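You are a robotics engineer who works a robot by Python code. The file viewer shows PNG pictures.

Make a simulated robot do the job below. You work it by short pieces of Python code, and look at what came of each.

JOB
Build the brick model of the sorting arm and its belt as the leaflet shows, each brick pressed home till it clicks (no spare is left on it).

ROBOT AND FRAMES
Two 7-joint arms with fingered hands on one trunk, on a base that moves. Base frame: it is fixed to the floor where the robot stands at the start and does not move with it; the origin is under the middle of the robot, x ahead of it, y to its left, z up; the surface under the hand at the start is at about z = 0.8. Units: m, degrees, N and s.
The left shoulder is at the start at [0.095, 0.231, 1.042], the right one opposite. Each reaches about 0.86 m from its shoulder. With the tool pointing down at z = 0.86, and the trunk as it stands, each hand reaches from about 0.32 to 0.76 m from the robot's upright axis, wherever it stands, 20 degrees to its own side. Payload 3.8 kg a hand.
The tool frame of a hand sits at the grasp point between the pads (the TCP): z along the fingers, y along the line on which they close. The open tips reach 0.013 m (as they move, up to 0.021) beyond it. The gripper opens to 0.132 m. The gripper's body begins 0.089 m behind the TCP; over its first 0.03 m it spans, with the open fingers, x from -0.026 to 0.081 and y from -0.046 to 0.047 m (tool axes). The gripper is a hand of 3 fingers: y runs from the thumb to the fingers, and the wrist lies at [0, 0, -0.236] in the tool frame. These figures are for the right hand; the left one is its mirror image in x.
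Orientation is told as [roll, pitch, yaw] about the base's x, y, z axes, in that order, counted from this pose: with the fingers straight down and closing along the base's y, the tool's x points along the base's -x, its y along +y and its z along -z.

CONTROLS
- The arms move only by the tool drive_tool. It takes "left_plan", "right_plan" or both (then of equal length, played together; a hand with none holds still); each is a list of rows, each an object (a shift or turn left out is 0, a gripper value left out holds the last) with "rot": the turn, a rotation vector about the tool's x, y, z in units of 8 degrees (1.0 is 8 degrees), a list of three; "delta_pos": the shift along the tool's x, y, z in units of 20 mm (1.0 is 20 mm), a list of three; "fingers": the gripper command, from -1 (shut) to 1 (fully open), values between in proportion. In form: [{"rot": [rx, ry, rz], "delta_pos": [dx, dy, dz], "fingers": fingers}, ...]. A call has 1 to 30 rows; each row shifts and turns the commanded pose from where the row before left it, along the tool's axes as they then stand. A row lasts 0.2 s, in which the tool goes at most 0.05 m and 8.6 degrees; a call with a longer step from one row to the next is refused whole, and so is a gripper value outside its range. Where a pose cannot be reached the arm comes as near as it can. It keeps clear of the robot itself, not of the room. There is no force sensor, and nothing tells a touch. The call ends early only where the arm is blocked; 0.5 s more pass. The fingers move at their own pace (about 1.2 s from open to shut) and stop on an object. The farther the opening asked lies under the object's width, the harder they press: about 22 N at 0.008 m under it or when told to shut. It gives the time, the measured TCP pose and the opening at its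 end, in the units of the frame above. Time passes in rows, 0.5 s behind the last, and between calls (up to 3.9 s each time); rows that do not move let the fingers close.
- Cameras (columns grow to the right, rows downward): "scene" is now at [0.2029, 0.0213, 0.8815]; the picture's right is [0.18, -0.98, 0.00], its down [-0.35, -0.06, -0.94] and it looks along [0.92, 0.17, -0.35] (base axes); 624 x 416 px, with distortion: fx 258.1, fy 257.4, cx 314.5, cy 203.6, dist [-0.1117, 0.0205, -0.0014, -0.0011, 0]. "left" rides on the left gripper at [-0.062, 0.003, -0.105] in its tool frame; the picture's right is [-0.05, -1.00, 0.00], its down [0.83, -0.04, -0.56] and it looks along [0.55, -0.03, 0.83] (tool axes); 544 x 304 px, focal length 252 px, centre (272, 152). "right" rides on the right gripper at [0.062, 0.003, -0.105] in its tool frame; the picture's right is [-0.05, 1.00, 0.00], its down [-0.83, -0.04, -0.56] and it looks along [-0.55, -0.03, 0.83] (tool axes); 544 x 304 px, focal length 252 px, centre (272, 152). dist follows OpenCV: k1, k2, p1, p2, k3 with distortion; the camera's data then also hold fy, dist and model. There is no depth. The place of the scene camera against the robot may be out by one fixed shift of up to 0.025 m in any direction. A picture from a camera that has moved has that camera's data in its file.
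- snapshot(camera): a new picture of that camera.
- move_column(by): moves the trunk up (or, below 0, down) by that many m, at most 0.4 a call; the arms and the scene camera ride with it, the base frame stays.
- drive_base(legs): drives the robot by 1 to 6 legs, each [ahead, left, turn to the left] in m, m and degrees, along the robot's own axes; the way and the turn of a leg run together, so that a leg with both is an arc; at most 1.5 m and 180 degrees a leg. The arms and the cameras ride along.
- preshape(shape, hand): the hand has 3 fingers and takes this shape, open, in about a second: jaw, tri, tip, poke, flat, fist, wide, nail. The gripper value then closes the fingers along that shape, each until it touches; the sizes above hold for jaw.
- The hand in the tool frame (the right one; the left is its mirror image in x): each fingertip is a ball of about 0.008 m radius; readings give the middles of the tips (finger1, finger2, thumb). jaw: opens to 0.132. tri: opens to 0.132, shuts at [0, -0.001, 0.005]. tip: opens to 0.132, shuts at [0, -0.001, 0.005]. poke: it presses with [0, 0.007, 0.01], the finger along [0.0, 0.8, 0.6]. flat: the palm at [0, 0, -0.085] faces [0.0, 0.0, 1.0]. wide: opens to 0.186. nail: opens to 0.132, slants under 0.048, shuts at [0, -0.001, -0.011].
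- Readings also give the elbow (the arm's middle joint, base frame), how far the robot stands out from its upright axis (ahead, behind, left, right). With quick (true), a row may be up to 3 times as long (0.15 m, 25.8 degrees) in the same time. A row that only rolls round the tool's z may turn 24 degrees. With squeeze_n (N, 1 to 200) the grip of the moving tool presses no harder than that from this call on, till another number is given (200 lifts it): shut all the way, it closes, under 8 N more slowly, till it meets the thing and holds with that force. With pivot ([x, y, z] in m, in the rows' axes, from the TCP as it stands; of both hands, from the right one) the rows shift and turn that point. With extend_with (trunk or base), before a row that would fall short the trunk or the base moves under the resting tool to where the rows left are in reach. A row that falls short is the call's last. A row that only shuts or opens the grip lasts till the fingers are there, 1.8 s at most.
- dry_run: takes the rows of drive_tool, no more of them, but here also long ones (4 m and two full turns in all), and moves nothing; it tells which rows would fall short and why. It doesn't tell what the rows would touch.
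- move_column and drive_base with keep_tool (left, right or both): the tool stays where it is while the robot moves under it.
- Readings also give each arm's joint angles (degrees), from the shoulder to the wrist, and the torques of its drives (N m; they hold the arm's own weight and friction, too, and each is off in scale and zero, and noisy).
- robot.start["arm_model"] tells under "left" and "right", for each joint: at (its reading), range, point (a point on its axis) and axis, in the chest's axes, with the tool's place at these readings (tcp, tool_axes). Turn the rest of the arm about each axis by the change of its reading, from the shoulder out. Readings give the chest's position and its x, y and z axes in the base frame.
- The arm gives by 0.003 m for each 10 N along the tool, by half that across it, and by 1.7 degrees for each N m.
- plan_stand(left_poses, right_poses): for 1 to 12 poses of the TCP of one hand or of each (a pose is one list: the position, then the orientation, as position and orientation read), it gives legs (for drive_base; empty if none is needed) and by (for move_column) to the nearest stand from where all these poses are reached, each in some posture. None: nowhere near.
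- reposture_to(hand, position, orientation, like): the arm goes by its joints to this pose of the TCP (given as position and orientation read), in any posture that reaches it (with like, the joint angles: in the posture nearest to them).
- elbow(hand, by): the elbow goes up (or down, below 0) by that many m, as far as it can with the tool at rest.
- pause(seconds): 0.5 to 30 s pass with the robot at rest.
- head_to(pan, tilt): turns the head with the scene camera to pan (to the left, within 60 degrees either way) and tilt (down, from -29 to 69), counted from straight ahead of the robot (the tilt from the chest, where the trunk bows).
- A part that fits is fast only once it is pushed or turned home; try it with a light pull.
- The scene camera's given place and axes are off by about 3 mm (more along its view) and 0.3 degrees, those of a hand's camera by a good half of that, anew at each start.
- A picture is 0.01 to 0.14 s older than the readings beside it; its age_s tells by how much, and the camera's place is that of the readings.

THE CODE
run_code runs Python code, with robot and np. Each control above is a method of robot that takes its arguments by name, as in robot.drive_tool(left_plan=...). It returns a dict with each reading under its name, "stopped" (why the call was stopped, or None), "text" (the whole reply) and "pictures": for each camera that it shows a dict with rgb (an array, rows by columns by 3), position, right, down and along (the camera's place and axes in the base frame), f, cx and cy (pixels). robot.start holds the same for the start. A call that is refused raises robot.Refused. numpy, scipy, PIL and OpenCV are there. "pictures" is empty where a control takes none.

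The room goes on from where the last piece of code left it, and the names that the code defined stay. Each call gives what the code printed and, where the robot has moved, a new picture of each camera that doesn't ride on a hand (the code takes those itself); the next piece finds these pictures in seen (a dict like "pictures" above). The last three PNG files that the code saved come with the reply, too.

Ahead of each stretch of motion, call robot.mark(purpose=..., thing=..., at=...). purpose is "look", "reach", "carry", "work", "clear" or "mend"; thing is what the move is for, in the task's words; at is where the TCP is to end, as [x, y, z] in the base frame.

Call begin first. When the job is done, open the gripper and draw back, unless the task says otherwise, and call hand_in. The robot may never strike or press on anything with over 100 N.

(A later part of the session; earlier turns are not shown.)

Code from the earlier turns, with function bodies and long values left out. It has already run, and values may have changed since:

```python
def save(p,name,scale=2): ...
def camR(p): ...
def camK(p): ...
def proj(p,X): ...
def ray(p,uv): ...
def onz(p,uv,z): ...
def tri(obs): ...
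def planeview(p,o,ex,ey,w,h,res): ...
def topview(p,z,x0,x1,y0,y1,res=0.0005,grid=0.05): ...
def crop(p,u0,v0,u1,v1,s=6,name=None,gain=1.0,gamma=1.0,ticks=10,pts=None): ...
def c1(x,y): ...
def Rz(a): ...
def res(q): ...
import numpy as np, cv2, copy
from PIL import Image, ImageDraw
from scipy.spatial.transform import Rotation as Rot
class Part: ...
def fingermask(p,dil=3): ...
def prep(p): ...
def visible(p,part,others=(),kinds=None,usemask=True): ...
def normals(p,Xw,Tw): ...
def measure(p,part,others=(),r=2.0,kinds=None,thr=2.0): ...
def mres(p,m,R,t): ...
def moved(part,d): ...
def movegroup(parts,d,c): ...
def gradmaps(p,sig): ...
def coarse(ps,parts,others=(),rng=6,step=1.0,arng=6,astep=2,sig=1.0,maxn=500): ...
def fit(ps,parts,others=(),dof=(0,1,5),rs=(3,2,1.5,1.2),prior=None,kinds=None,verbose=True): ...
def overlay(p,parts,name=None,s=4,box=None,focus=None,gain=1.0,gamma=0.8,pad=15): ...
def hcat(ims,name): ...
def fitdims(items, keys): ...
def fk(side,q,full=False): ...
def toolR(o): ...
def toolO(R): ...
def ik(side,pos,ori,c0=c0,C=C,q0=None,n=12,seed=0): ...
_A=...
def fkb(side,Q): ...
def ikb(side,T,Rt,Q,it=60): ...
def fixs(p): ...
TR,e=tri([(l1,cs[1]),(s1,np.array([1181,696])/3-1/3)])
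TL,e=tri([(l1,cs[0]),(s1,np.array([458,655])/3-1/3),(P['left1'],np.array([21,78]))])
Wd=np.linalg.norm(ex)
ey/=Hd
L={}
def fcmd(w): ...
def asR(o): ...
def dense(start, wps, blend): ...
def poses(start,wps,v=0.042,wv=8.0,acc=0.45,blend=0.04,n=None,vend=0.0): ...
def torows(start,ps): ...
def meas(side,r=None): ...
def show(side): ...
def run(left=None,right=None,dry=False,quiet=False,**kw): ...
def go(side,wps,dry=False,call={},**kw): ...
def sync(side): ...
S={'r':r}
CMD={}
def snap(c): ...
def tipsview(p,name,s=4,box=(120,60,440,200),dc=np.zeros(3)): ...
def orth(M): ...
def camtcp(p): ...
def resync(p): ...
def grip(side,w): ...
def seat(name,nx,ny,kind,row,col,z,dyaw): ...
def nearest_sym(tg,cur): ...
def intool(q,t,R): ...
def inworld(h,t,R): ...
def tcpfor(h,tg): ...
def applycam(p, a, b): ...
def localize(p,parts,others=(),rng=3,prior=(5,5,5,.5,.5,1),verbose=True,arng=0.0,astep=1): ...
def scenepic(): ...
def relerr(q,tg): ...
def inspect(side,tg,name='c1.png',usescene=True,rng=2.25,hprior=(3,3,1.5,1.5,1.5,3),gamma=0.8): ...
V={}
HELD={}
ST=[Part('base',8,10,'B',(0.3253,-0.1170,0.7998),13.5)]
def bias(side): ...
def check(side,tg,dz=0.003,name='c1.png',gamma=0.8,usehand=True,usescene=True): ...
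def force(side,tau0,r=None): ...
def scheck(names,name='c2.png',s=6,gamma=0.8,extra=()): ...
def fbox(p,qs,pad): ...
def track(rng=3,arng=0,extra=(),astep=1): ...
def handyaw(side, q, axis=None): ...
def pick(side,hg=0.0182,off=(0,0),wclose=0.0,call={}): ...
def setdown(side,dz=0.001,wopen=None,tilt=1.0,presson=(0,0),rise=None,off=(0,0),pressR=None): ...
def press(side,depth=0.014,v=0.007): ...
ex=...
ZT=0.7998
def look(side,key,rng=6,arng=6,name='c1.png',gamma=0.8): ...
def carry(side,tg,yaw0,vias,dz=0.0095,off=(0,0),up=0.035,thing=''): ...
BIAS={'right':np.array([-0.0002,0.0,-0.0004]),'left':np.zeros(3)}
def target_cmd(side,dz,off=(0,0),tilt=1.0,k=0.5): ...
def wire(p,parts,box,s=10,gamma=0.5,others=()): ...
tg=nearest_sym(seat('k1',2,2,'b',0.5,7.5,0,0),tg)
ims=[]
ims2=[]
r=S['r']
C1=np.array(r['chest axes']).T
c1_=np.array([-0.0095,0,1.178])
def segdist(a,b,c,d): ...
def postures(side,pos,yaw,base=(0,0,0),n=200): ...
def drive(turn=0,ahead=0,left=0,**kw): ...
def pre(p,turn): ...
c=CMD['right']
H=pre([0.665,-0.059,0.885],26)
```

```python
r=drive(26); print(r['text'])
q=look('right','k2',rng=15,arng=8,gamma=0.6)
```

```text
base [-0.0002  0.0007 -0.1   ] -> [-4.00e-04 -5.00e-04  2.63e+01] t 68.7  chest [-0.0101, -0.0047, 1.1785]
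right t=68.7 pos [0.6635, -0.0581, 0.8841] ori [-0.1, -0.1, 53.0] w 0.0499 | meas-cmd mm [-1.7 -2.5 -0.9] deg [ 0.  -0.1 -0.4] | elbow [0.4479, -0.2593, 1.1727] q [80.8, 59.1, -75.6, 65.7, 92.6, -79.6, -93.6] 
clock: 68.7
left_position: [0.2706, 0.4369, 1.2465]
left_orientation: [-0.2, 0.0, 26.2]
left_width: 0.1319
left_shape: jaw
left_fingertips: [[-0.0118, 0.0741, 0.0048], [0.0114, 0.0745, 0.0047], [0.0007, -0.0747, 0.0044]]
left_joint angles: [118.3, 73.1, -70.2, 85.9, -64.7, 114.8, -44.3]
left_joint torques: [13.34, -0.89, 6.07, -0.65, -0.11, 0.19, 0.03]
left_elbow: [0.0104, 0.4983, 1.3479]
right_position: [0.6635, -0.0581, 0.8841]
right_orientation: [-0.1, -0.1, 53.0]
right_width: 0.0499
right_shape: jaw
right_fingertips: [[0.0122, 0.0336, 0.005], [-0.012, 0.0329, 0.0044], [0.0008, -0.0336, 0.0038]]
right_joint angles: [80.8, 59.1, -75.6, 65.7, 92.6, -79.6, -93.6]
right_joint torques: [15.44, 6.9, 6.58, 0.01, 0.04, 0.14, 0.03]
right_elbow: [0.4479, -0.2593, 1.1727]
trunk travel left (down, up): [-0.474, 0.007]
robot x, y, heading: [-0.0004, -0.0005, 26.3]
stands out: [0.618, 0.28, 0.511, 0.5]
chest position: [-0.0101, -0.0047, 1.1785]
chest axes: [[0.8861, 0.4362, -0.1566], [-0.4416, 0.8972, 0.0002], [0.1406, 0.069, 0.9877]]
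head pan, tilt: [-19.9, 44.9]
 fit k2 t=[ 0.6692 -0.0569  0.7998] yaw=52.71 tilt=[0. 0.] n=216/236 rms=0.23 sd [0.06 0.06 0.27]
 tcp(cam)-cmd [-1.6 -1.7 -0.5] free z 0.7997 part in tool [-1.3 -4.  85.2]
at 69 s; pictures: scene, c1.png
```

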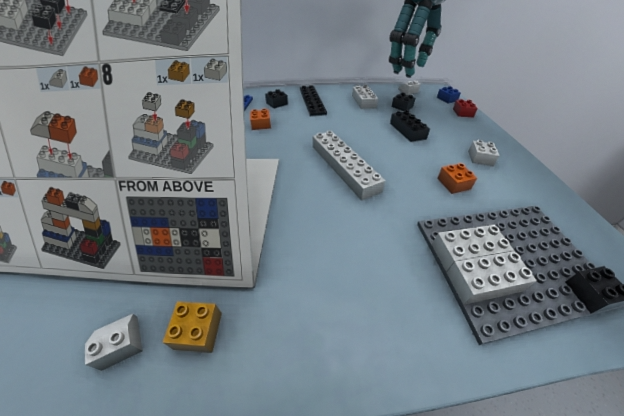

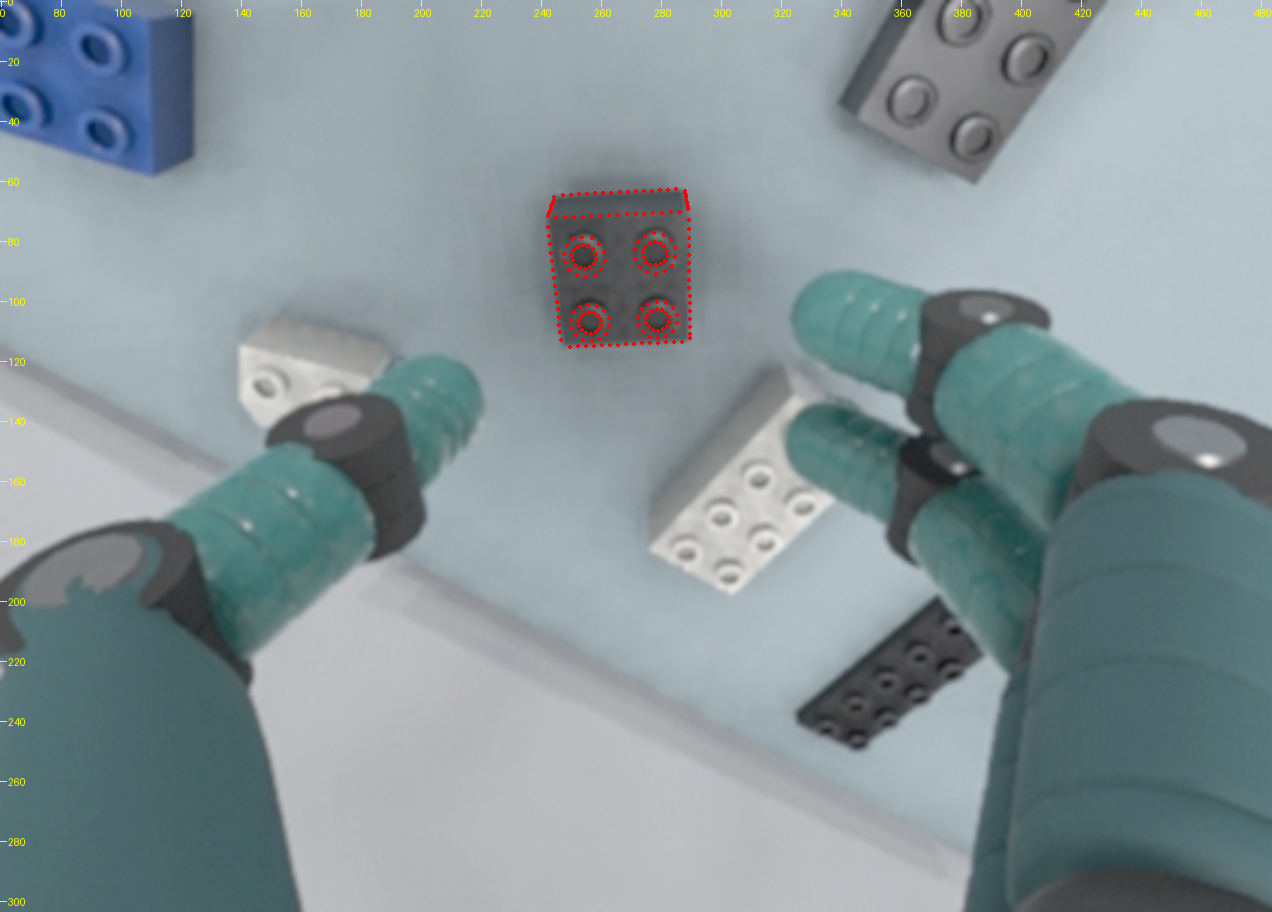

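```python
def rebase(side):
    ph=snap(side); t,R=camtcp(ph); t2,R2=meas(side); n=0.6*t+0.4*t2; print(' rebase',np.round((n-CMD[side][0])*1e3,1))
    y=0.5*(toolO(R)[2]+toolO(R2)[2]); o=toolO(CMD[side][1]); CMD[side]=(n,toolR([o[0],o[1],y]),CMD[side][2])
rebase('right'); L['k2']=V['lq']
q=look('right','k2',rng=3,arng=2,gamma=0.6)
g=pick('right',hg=0.0175,wclose=0.020)
tg=seat('k2',2,2,'b',3.5,7.5,0,0)
robot.mark(purpose="carry", thing="black 2x2 brick (step 3)", at=[float(x) for x in tg.t+[0,0,0.018]])
c=CMD['right'][0]; M=pre(tg.t+[0.015,-0.005,0.075],-26.3); print(M)
go('right',[(c+[0,0,0.065],None,None),(M,14.1+26.3,None)],blend=0.03)
r=drive(-26.3); rebase('right')
track(rng=9,arng=1)
```

```text
rebase [-1.7 -2.  -0.6]
 fit k2 t=[ 0.6682 -0.058   0.7998] yaw=52.72 tilt=[0. 0.] n=216/236 rms=0.24 sd [0.06 0.06 0.28]
 tcp(cam)-cmd [0.  0.3 0.2] free z 0.7993 part in tool [-2.5 -4.  84.6]
right t=71.2 pos [0.6697, -0.0597, 0.8187] ori [-0.1, -0.1, 53.0] w 0.0279 | meas-cmd mm [ 1.5 -1.7  1.4] deg [ 0.  -0.1  0.3] | elbow [0.4481, -0.246, 1.135] q [75.4, 53.8, -75.7, 58.6, 90.2, -74.1, -96.8] 
 tips [[0.0124, 0.0213, 0.0047], [-0.0123, 0.0221, 0.0057], [-0.0005, -0.021, 0.0025]]
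 fit k2 t=[ 0.6698 -0.0571  0.8002] yaw=53.65 tilt=[-0.33  0.55] n=187/203 rms=0.30 sd [0.19 0.15 0.28 0.3  0.34 0.29]
 held [-0.6  -0.03 16.88] [-0.25  0.55]
[ 0.39079391 -0.00195451  0.8808    ]
right t=73.8 pos [0.3896, -0.0032, 0.8792] ori [-0.1, -0.1, 40.4] w 0.0274 | meas-cmd mm [-1.2 -1.2 -1.6] deg [-0.  -0.1 -0. ] | elbow [0.4443, -0.2928, 1.1725] q [78.1, 64.1, -76.9, 126.8, 80.4, -79.9, -24.1] 
 base [-4.00e-04 -5.00e-04  2.63e+01] -> [ 0.003  -0.0005 -0.1   ] t 75.7  chest [-0.0119, -0.0004, 1.1778]
right t=75.7 pos [0.3485, -0.178, 0.8798] ori [-0.1, -0.2, 13.7] w 0.0274 | meas-cmd mm [-4.3 -2.3 -1. ] deg [-0.  -0.2 -0.3] | elbow [0.2642, -0.4584, 1.1733] q [78.1, 64.2, -76.8, 126.6, 80.5, -79.8, -24.3] 
 rebase [-4.4 -1.4 -0.9]
 plate now base t=[ 0.3229 -0.1235  0.7998] yaw=14.14 tilt=[0. 0.] moved [0.  0.1 0. ] 0.0
at 76 s; pictures: scene, c1.png
```

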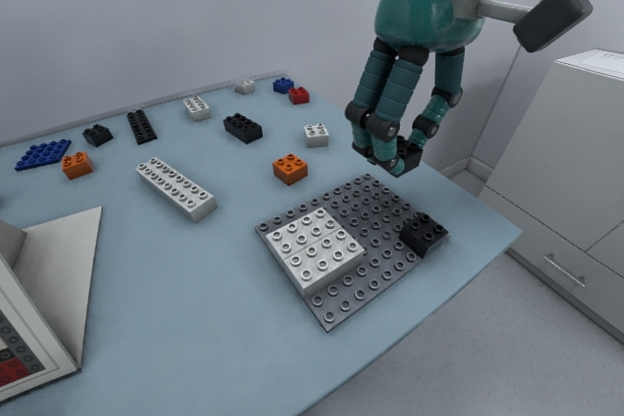

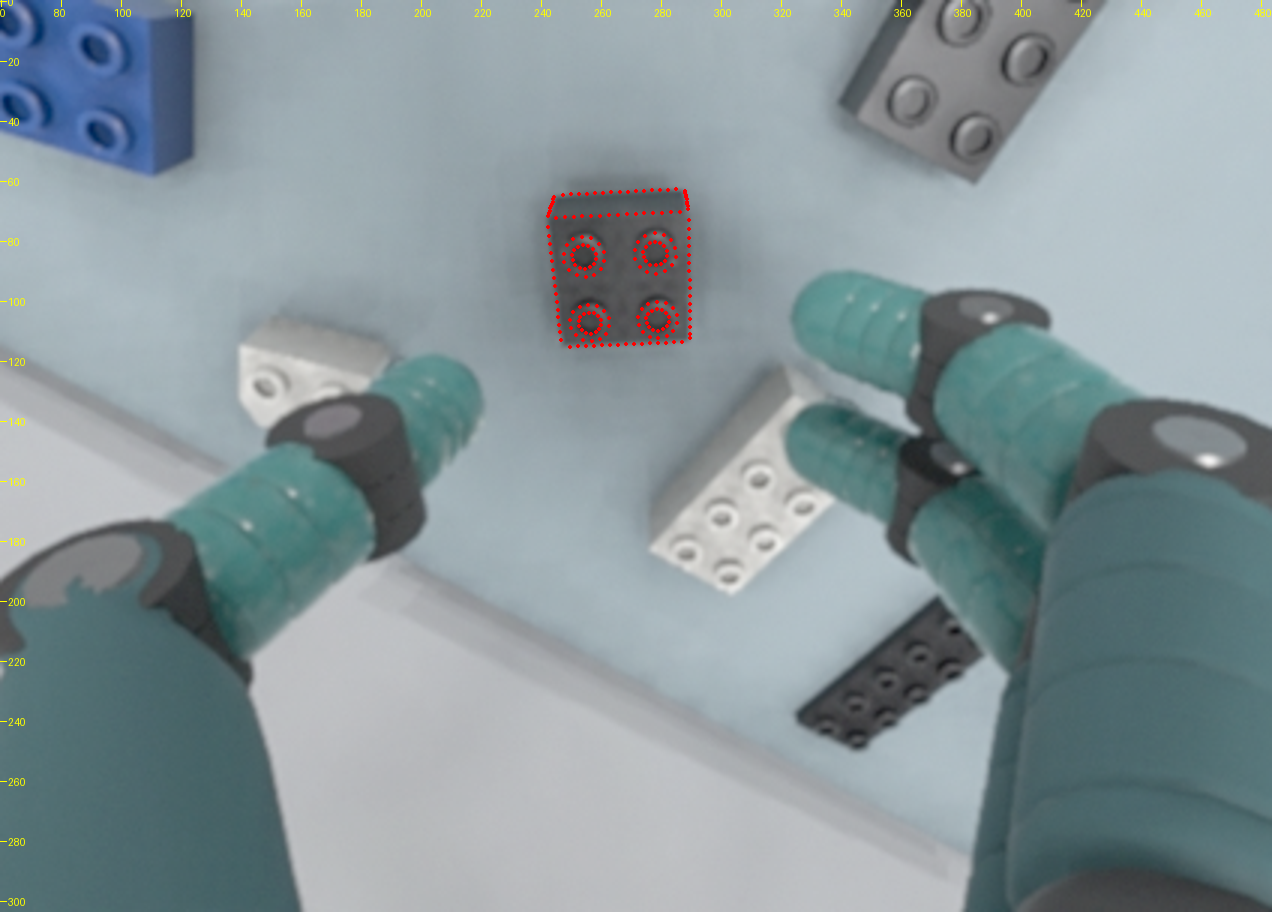

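```python
def approach(side,tg,dz=0.0065,off=(0,0),reb=True,gamma=0.6,tilt=0.7,up=0.018,usescene=False):
    q=inspect(side,tg,usescene=usescene,hprior=(3,3,0.7,2,2,3),gamma=gamma)
    if reb: CMD[side]=(V['t']-BIAS[side],CMD[side][1],CMD[side][2])
    t,R=target_cmd(side,dz,off=off,tilt=tilt,k=0)
    go(side,[(t+[0,0,up],R,None),(t,R,None)],v=0.02,acc=0.4,blend=0.012)
    q=inspect(side,tg,usescene=usescene,hprior=(3,3,0.5,1,1,3),gamma=gamma)
    S['tau0']=np.array(S['r'][side+'_joint torques']); return q
tg=seat('k2',2,2,'b',3.5,7.5,0,0)
q=approach('right',tg,gamma=0.5)
```

```text
loc right shift mm [ 0.57 -0.4   1.63] deg [0.1  0.16 0.05]
 hand only: err v,w,z mm [10.64 -8.93 54.72] deg [-1.46  0.94 -0.56]
 loc scene shift mm [ 0.09 -0.07 -0.18] deg [-0.01  0.   -0.01]
 in hand [ 0.28  0.02 18.01] change [0.88 0.05 1.13] [0.76 0.98 0.56]
 tcp(vis)-cmd [-0.96  1.08 -1.4 ] [-0.09 -0.34 -0.03]
right t=77.3 pos [0.3361, -0.1715, 0.8324] ori [0.8, -0.6, 14.1] w 0.0265 | meas-cmd mm [ 1.2 -1.1  1.7] deg [-0.2 -0.  -0.2] | elbow [0.261, -0.4555, 1.1439] q [72.7, 61.7, -79.9, 126.3, 72.4, -76.2, -22.6] 
 loc right shift mm [0.45 0.25 0.64] deg [0.1  0.05 0.13]
 hand only: err v,w,z mm [-0.03 -1.32  6.6 ] deg [-0.01 -0.27 -0.47]
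 loc scene shift mm [ 0.06 -0.06 -0.12] deg [-0.03  0.01 -0.01]
 in hand [ 0.61 -0.   18.12] change [ 0.32 -0.03  0.11] [-0.6  -0.77  0.4 ]
 tcp(vis)-cmd [ 0.45 -1.11 -0.19] [-0.3  -0.18 -0.11]
at 77 s; pictures: scene, c1.png
```

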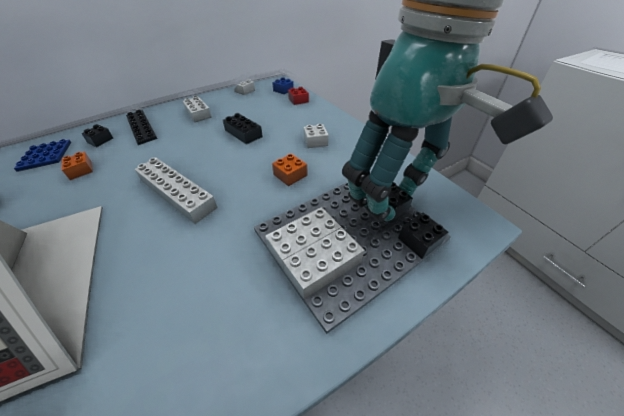

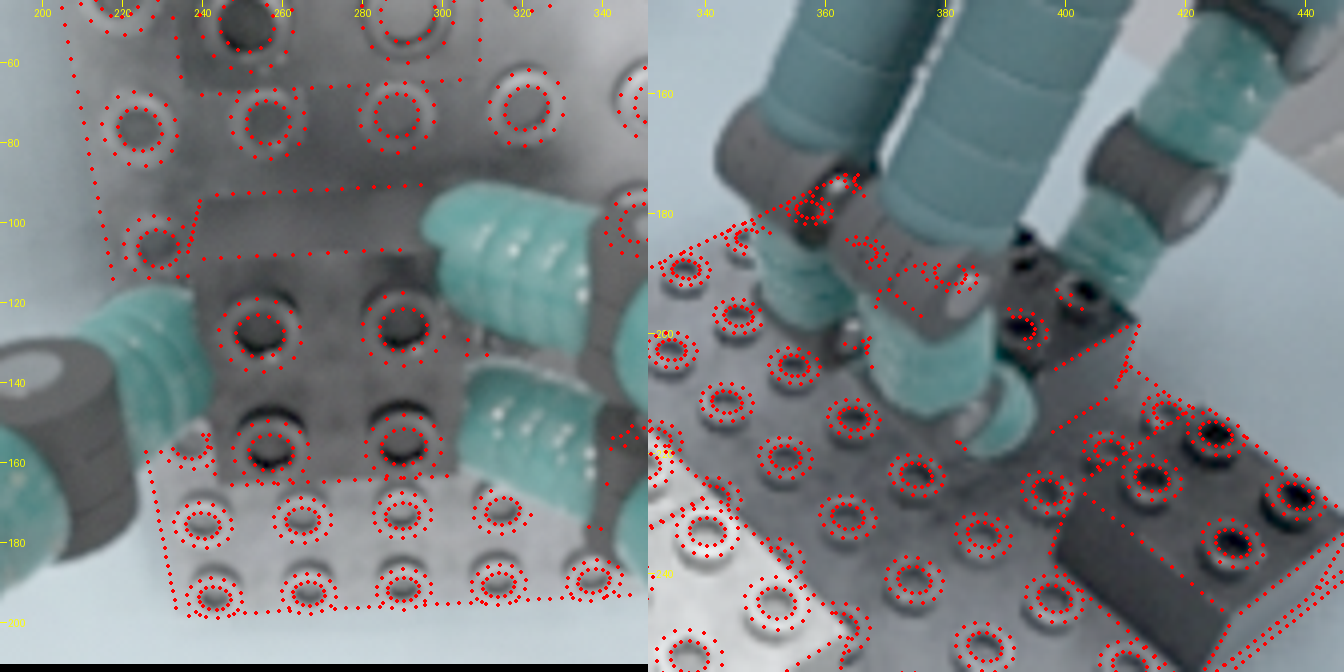

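```python
def setdown(side,dz=0.0012,wopen=None,tilt=0.5,presson=(0,0),off=(0,0),k=0.6,ph=None,lift=0.003):
    t,R=target_cmd(side,dz,tilt=tilt,off=off,k=k); c=CMD[side]; tg=V['tg']
    t1=t.copy(); t1[2]=t[2]-dz+0.0052
    ps_=[(t1,R,c[2])]+poses((t1,R,c[2]),[(t,R,None)],v=0.002)
    ps_+=[(t,R,wopen)]
    Rv=toolR([0,0,toolO(R)[2]]); B=ST[0].R
    top=tg.t+B@np.array([presson[0],presson[1],0])+Rv@np.array([0,-0.002,0])+[-0.0006,0,tg.h+0.003+0.0042+0.013+lift]-BIAS[side]-k*(V['t']-c[0]-BIAS[side])*np.array([1,1,0])
    ps_+=poses(ps_[-1],[(top,Rv,None)],v=0.02); ps_+=[(top,Rv,0.0)]
    return ps_
def presshome(side,thing,depth=0.018,aim=(0,0),gamma=0.6,v=0.006):
    c=CMD[side]; tg=V['tg']; B=ST[0].R
    want=tg.t+B@np.array([aim[0],aim[1],0])+c[1]@np.array([0,-0.0015,0])+[-0.0005,0,0]; d=(want-V['t'])*np.array([1,1,0]); print(' recentre',np.round(d*1e3,1))
    z=tg.t[2]+tg.h-0.0192+depth; p=c[0]+d
    robot.mark(purpose="work", thing=thing, at=[float(p[0]),float(p[1]),float(z+0.013)])
    t0=np.array(S['r'][side+'_joint torques'])
    go(side,[(p-[0,0,0.002],None,None),([p[0],p[1],z],None,None)],v=v,blend=0.001)
    print(' force',force(side,t0),S['r'][side+'_fingertips'])
    q=check(side,tg,gamma=gamma); tz=np.mean([f[2] for f in S['r'][side+'_fingertips'][:2]])
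    print(' tip centre above part top: %.1f (10.0-10.9 when home)'%((V['t'][2]-tg.t[2]-tz-tg.h)*1e3)); return q
run(right=setdown('right',wopen=0.042))
q=check('right',V['tg'],gamma=0.5)
```

```text
right t=82.7 pos [0.3353, -0.1728, 0.8481] ori [0.1, -0.3, 14.8] w 0.0 | meas-cmd mm [ 0.9 -1.5 -0.5] deg [ 0.2 -0.3  0.1] | elbow [0.265, -0.4555, 1.1553] q [74.5, 62.3, -78.7, 127.5, 75.0, -78.2, -22.6] 
 CHECK k2 z0 3.0 err mm [ 0.15 -0.21  3.02] deg [-0.34 -0.56 -0.03] | tcp above seat [-1.1 -0.9 42.2] tcp(vis)-cmd [-0.5  0.2 -0.6]
at 83 s; pictures: scene, c1.png
```

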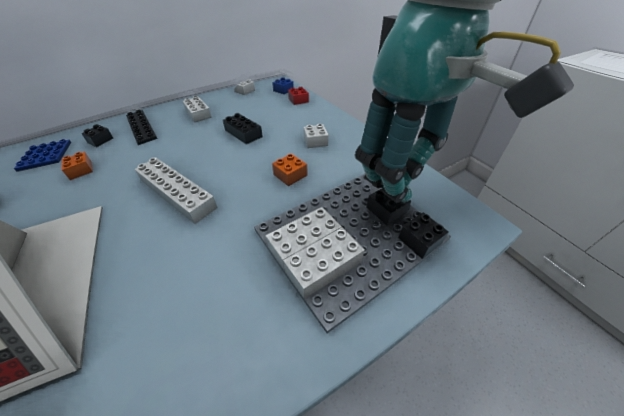

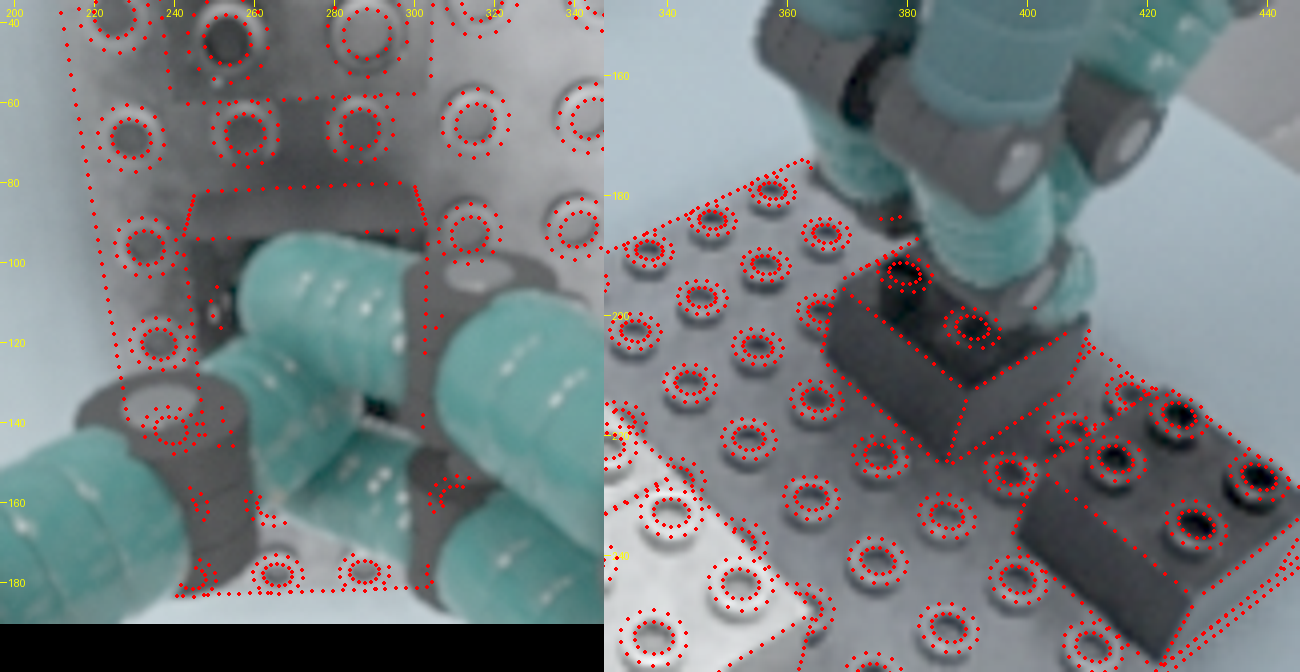

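```python
q=presshome('right','press black 2x2 brick home',gamma=0.5)
```

```text
recentre [ 0.7 -0.3 -0. ]
right t=85.0 pos [0.3362, -0.1699, 0.837] ori [0.2, -0.6, 15.0] w 0.0 | meas-cmd mm [ 1.1  1.8 13.2] deg [ 0.3 -0.5  0.3] | elbow [0.2655, -0.4559, 1.1444] q [73.2, 61.3, -79.3, 126.1, 73.2, -77.3, -23.2] 
 force [-3.9  1.1 30.7] [[0.0123, -0.0007, 0.0021], [-0.0112, -0.0014, 0.0014], [0.0002, -0.0011, 0.001]]
 CHECK k2 z0 0.5 err mm [ 0.22 -0.04  0.1 ] deg [-0.55  0.19  0.11] | tcp above seat [ 0.9  1.4 30.6] tcp(vis)-cmd [ 0.1  3.2 12.6]
 tip centre above part top: 9.7 (10.0-10.9 when home)
at 85 s; pictures: scene, c1.png
```

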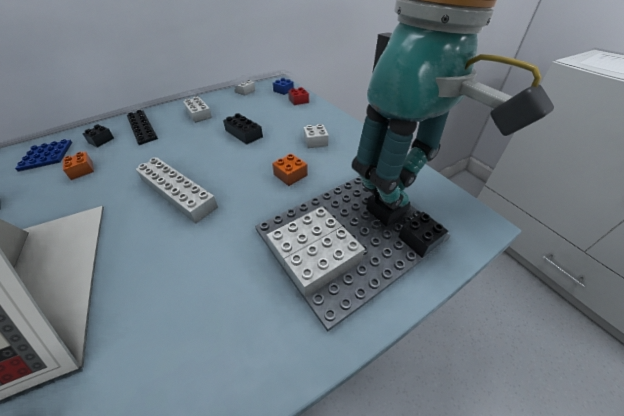

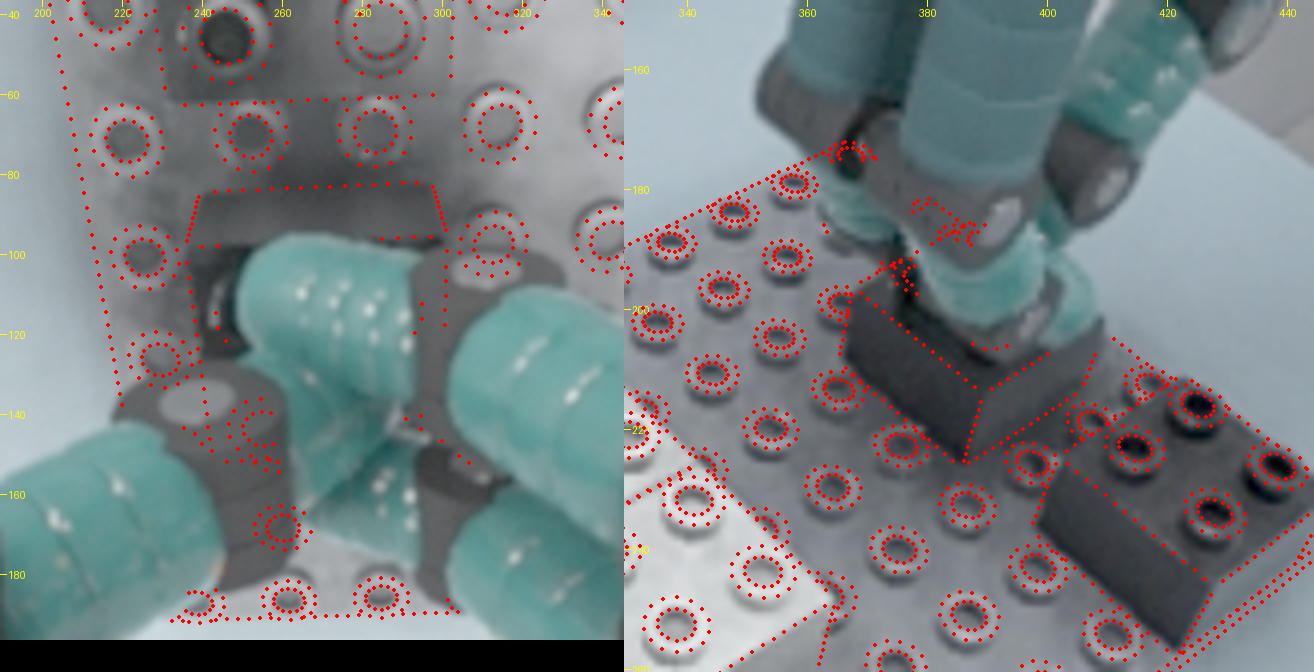

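```python
def fetch(key,turn,yaw,wopen,thing,prev=None,z=0.885,zlift=0.885,gamma=0.6,vias=(),rng=12,shape=None):
    c=CMD['right']; P_=np.r_[L[key].t[:2],z]
    robot.mark(purpose="reach", thing=thing, at=[float(P_[0]),float(P_[1]),0.818])
    hd=S['r']['robot x, y, heading'][2]; d=turn-hd
    go('right',[([c[0][0],c[0][1],zlift],toolO(c[1])[2],c[2])]+list(vias)+[(pre(P_,d) if abs(d)>1 else P_,yaw-(d if abs(d)>1 else 0),wopen)],blend=0.03)
    track()
    if prev: scheck(prev,gamma=gamma,s=8)
    if abs(d)>1: drive(d); rebase('right')
    return look('right',key,rng=rng,arng=8,gamma=gamma)
ST.append(V['tg']); L['k3'].t[:2]=[0.649,0.184]
q=fetch('k3',50,41,0.05,'black 2x2 brick (step 3)',['k2'])
save(V['ph'],'c3.png',3)
```

```text
right t=87.8 pos [0.558, -0.3788, 0.8868] ori [0.0, -0.2, -9.1] w 0.0491 | meas-cmd mm [-0.3 -0.1  1.8] deg [-0.  -0.2  0.1] | elbow [0.273, -0.4505, 1.172] q [78.0, 62.5, -72.3, 66.8, 91.6, -80.5, -60.7] 
 plate now base t=[ 0.3232 -0.1255  0.7998] yaw=14.08 tilt=[0. 0.] moved [ 0.2 -2.   0. ] -0.07
 loc scene shift mm [ 0.1  -0.08 -0.17] deg [-0.01 -0.02 -0.02]
 SEAT k2 dz -0.03 mm | with tilt dz 0.08 [-0.43  0.03]
 base [ 0.003  -0.0006 -0.2   ] -> [3.10e-03 2.60e-03 4.96e+01] t 90.6  chest [-0.0064, -0.0086, 1.1774]
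right t=90.6 pos [0.6481, 0.1875, 0.8884] ori [-0.1, -0.4, 41.3] w 0.0491 | meas-cmd mm [-2.2  4.8  3.4] deg [ 0.2 -0.4  0.7] | elbow [0.5263, -0.0809, 1.1696] q [78.0, 62.6, -72.3, 66.9, 91.5, -80.5, -60.7] 
 rebase [-1.7  4.8  2.3]
 fit k3 t=[0.6513 0.1836 0.7998] yaw=41.72 tilt=[0. 0.] n=217/236 rms=0.22 sd [0.06 0.06 0.28]
 tcp(cam)-cmd [ 0.3 -0.  -0.7] free z 0.7984 part in tool [ 0.5 -4.7 87.5]
at 91 s; pictures: scene, c2.png, c1.png, c3.png
```

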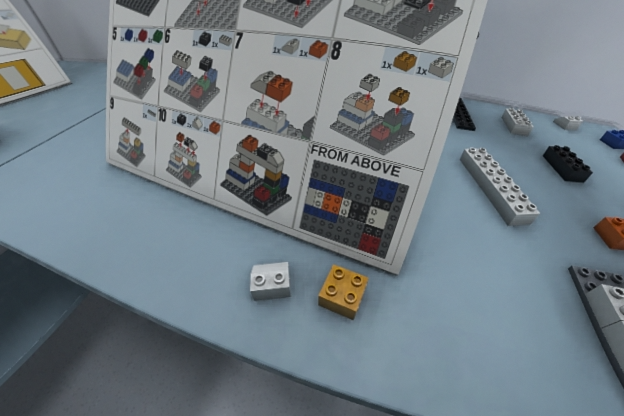

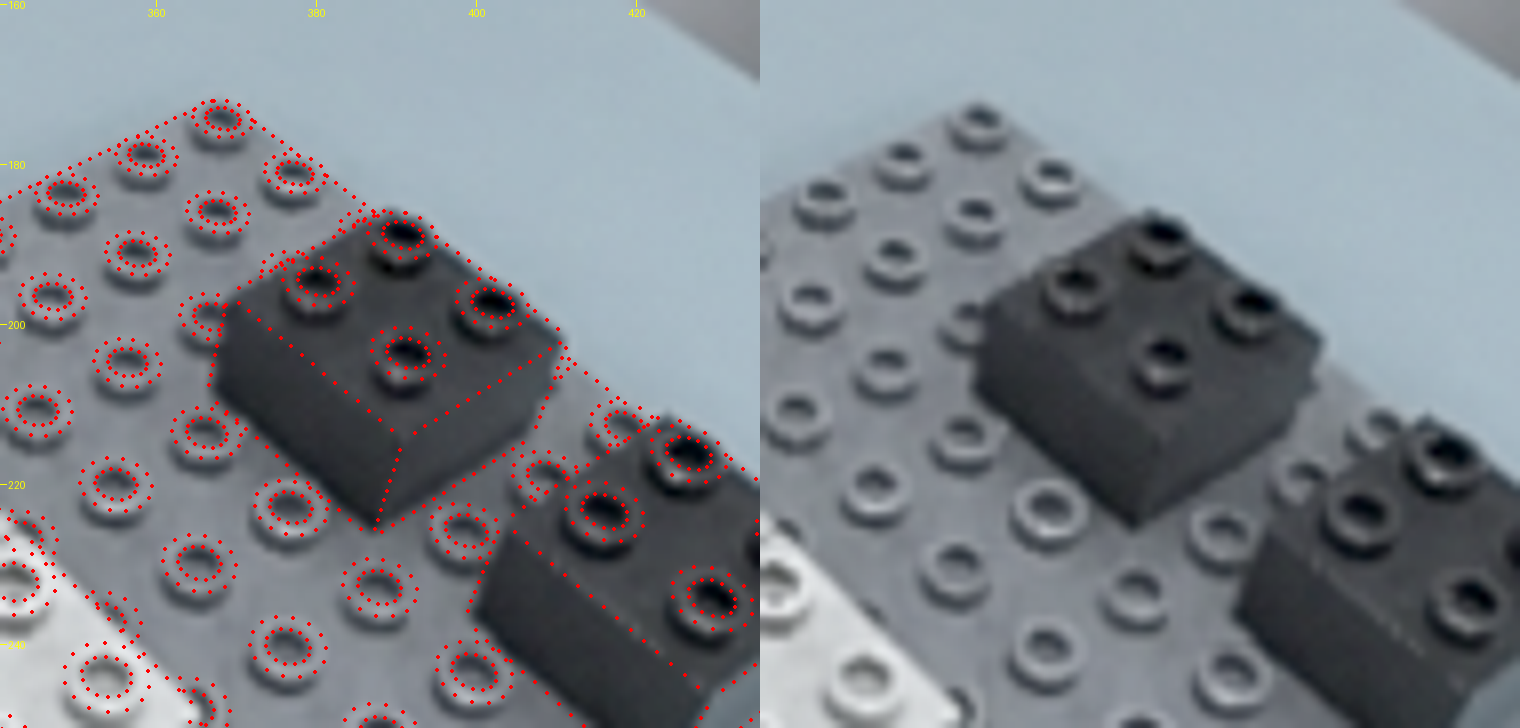

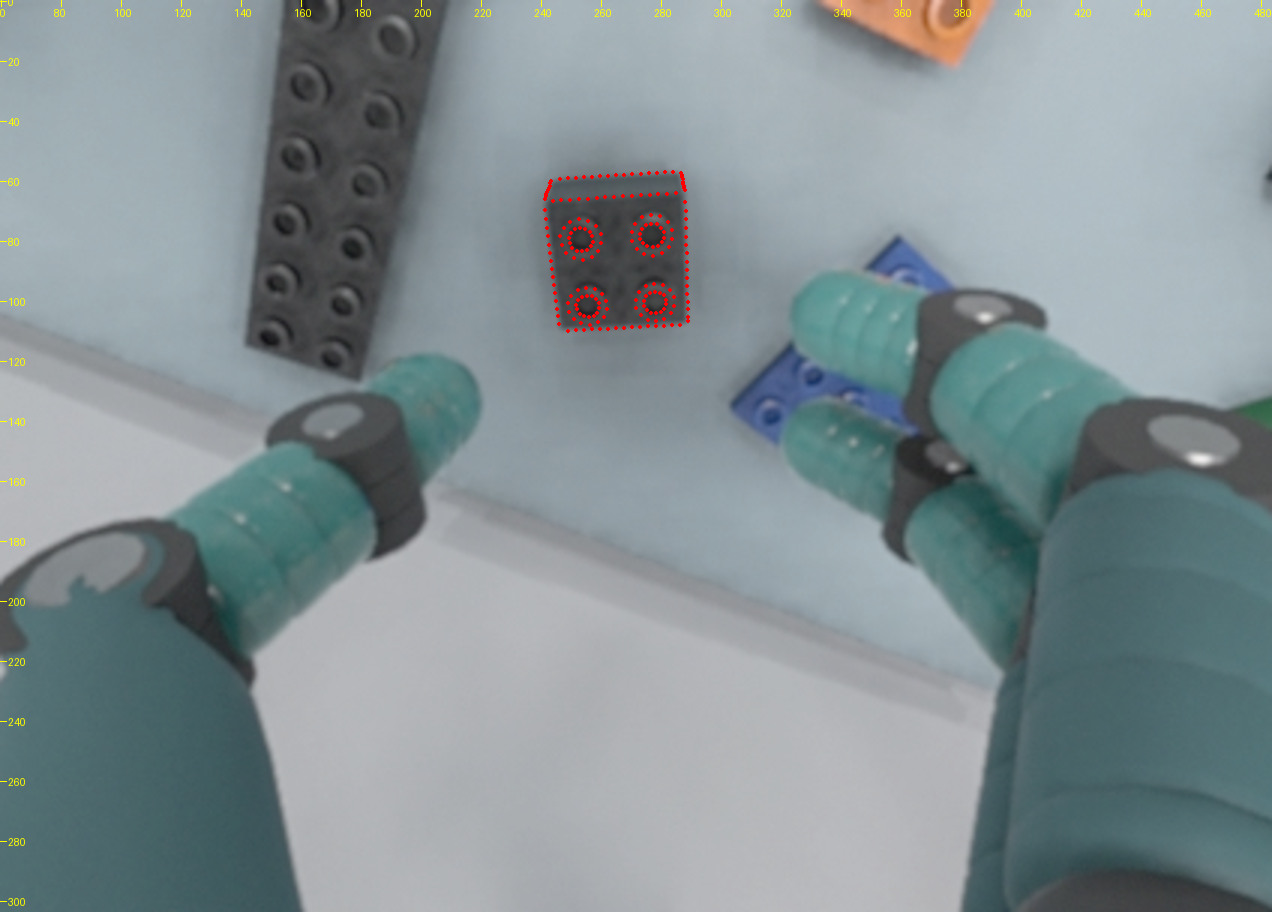

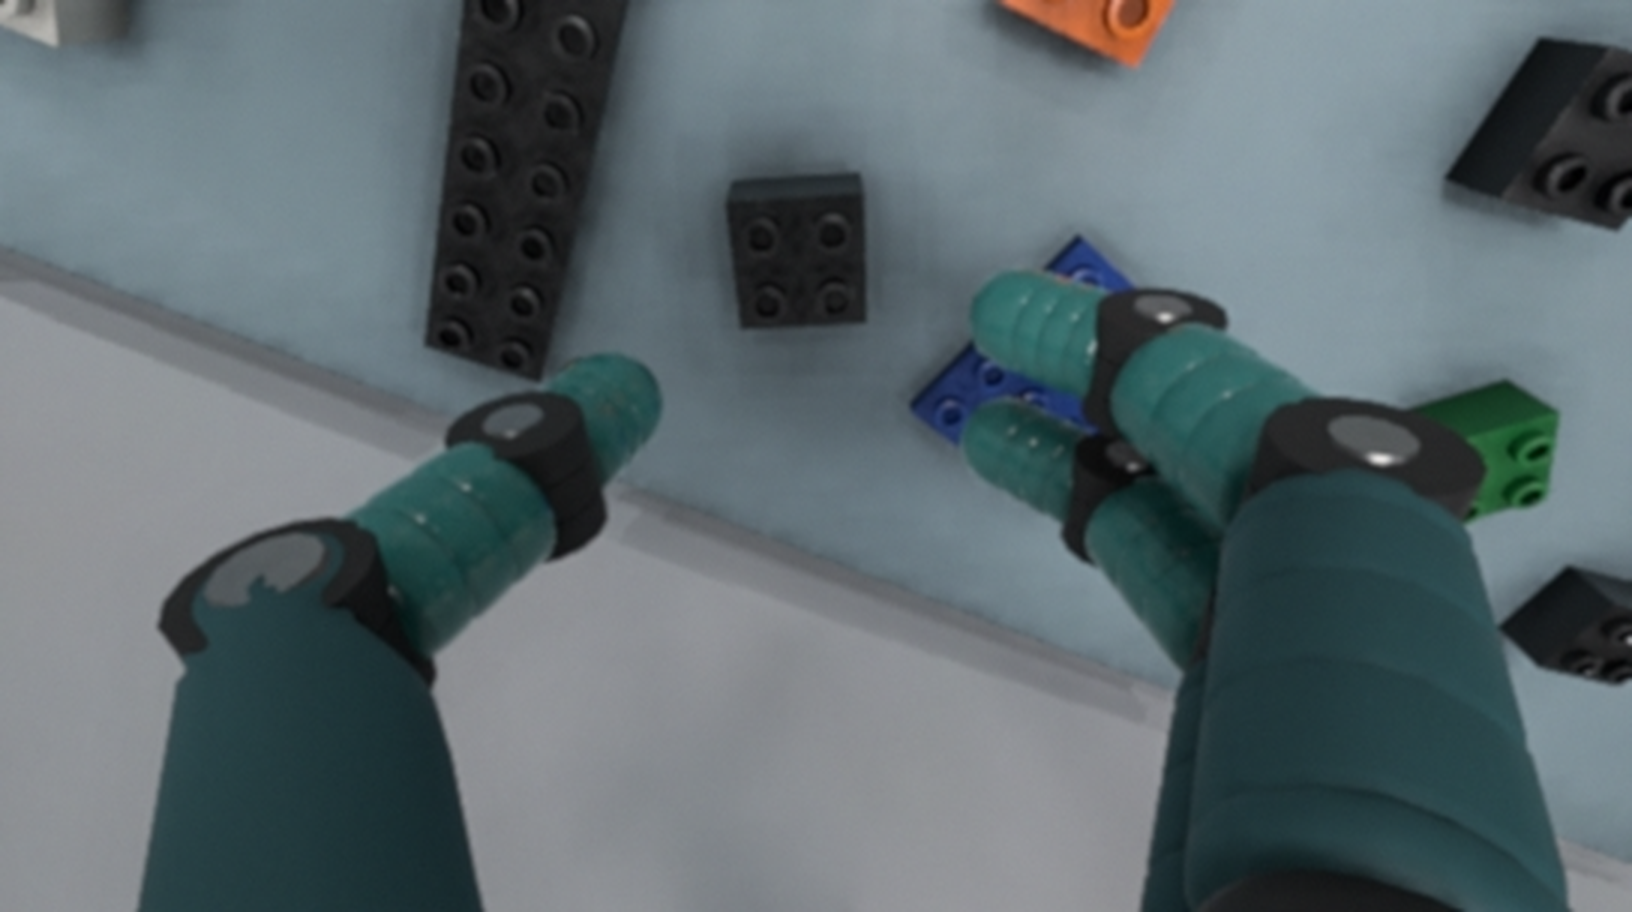

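```python
phv=V['ph']
print('k4',onz(phv,np.array([[1447,183],[1541,40]])/3,ZT),'green',onz(phv,np.array([[1506,380],[1410,410]])/3,ZT),'k5',onz(phv,np.array([[1500,627],[1572,567]])/3,ZT))
q=fit([phv],coarse([phv],[L['kp']],rng=8),dof=(0,1,5)); L['kp']=q[0]
psc=scenepic()
im=planeview(psc,TL+ey*0.09,ex,ey,Wd,0.215,0.0002); Image.fromarray(np.clip(im*1.5,0,255).astype(np.uint8)).save('leafr.png')
g=pick('right',hg=0.017,wclose=0.021)
tg=seat('k3',2,2,'b',6.5,7.5,0,0)
def bringback(tg,thing,z=0.885):
    robot.mark(purpose="carry", thing=thing, at=[float(x) for x in tg.t+[0,0,0.018]])
    c=CMD['right'][0]; go('right',[([c[0],c[1],z],None,None)],v=0.03)
    drive(-S['r']['robot x, y, heading'][2]); rebase('right'); track(rng=6,arng=1)
bringback(tg,'black 2x2 brick (step 3)')
```

```text
k4 [[0.54149957 0.30031823 0.7998    ]
 [0.51315126 0.28622172 0.7998    ]] green [[0.55812981 0.36762965 0.7998    ]
 [0.58030494 0.35567039 0.7998    ]] k5 [[0.60664139 0.4688108  0.7998    ]
 [0.57780812 0.45846491 0.7998    ]]
 fit kp t=[0.6546 0.1126 0.8   ] yaw=16.74 tilt=[0. 0.] n=431/469 rms=0.33 sd [0.06 0.06 0.1 ]
right t=93.0 pos [0.6498, 0.184, 0.8167] ori [0.0, -0.2, 41.8] w 0.028 | meas-cmd mm [-1.5  0.4 -0.1] deg [ 0.1 -0.1  0.1] | elbow [0.5164, -0.0745, 1.133] q [72.1, 58.0, -72.5, 61.5, 89.1, -74.4, -63.7] 
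 tips [[0.0126, 0.0202, 0.0052], [-0.0113, 0.0222, 0.0051], [-0.0007, -0.0211, 0.0033]]
 fit k3 t=[0.6519 0.184  0.8007] yaw=42.46 tilt=[-0.11  0.58] n=194/204 rms=0.34 sd [0.19 0.12 0.27 0.31 0.32 0.29]
 held [ 1.000e-02 -7.700e-01  1.676e+01] [-0.41  0.54]
right t=94.4 pos [0.6503, 0.184, 0.8852] ori [0.0, -0.2, 41.8] w 0.0274 | meas-cmd mm [-1.   0.4  0.2] deg [ 0.1 -0.1  0.1] | elbow [0.5238, -0.0824, 1.1699] q [77.4, 62.8, -71.9, 66.8, 91.4, -80.4, -61.7] 
 base [3.10e-03 2.60e-03 4.96e+01] -> [ 0.0007  0.0024 -0.1   ] t 96.9  chest [-0.0104, 0.0002, 1.1786]
right t=96.9 pos [0.5602, -0.3787, 0.884] ori [0.1, -0.2, -8.1] w 0.0269 | meas-cmd mm [ 2.2 -3.8 -1. ] deg [ 0.1 -0.2 -0.1] | elbow [0.2737, -0.4514, 1.1683] q [77.4, 62.9, -71.9, 66.8, 91.5, -80.3, -61.8] 
 rebase [ 2.2 -3.  -0.7]
 plate now base t=[ 0.3232 -0.1255  0.7998] yaw=14.08 tilt=[0. 0.] moved [ 0. -0.  0.] 0.0
at 97 s; pictures: scene
```

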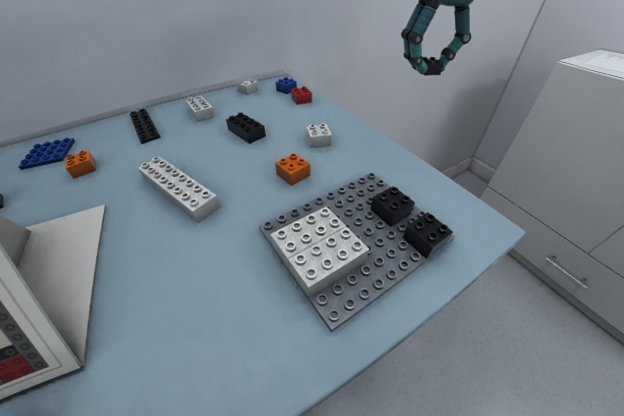

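```python
def inhand(side,prior=(3,3,1.0,2,2,3)):
    ph=snap(side); t,R=camtcp(ph); q=inworld(HELD[side],t,R); q=fit([ph],[q],dof=range(6),prior=prior,rs=(3,2,1.5,1.2),verbose=False)[0]; h=intool(q,t,R)
    print(' in hand',np.round(h.t*1e3,2),'tilt',np.round(np.degrees(h.R[:2,2]),2)); HELD[side]=h; return ph
def tohover(side,tg,yaw0,dz=0.0075,off=(0,0),up=0.045,vias=(),gamma=0.6,usescene=False,tilt=0.7):
    inhand(side); h=HELD[side]; tg=nearest_sym(tg,inworld(h,np.zeros(3),toolR([0,0,yaw0])))
    t,R=tcpfor(h,tg); o=toolO(R); R=toolR([0,0,o[2]]); rv=Rot.from_matrix(tg.R@(R@h.R).T).as_rotvec(); R=Rot.from_rotvec(rv*tilt).as_matrix()@R
    t=tg.t-R@h.t-BIAS[side]+ST[0].R@np.array([off[0],off[1],0])
    ps_=poses(CMD[side],list(vias)+[(t+[0,0,up],R,None),(t+[0,0,dz+0.006],R,None)],blend=0.025)[:-1]
    ps_+=[(t+[0,0,dz+d],R,CMD[side][2]) for d in (0.0045,0.002,0.0006,0)]
    run(**{side:ps_})
    q=inspect(side,tg,usescene=usescene,hprior=(3,3,0.5,1,1,3),gamma=gamma); return q
q=tohover('right',tg,14.1,gamma=0.5)
```

```text
in hand [-0.22 -1.42 17.18] tilt [-0.56 -0.05]
right t=99.7 pos [0.381, -0.1594, 0.8312] ori [-0.2, -0.7, 13.4] w 0.0269 | meas-cmd mm [ 0.  -0.3  0.3] deg [-0.1 -0.3 -0.1] | elbow [0.2821, -0.4364, 1.1344] q [73.0, 57.1, -77.0, 116.8, 74.3, -78.6, -26.8] 
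 loc right shift mm [1.05 0.08 0.79] deg [0.05 0.05 0.04]
 hand only: err v,w,z mm [0.08 0.17 6.48] deg [-0.07 -0.46 -0.14]
 loc scene shift mm [ 0.08 -0.15 -0.25] deg [-0.02  0.04 -0.04]
 in hand [-0.36 -1.33 17.22] change [-0.14  0.1   0.04] [-0.08 -0.26  0.03]
 tcp(vis)-cmd [-0.4   0.07 -1.39] [-0.07 -0.4  -0.11]
at 100 s; pictures: scene, c1.png
```

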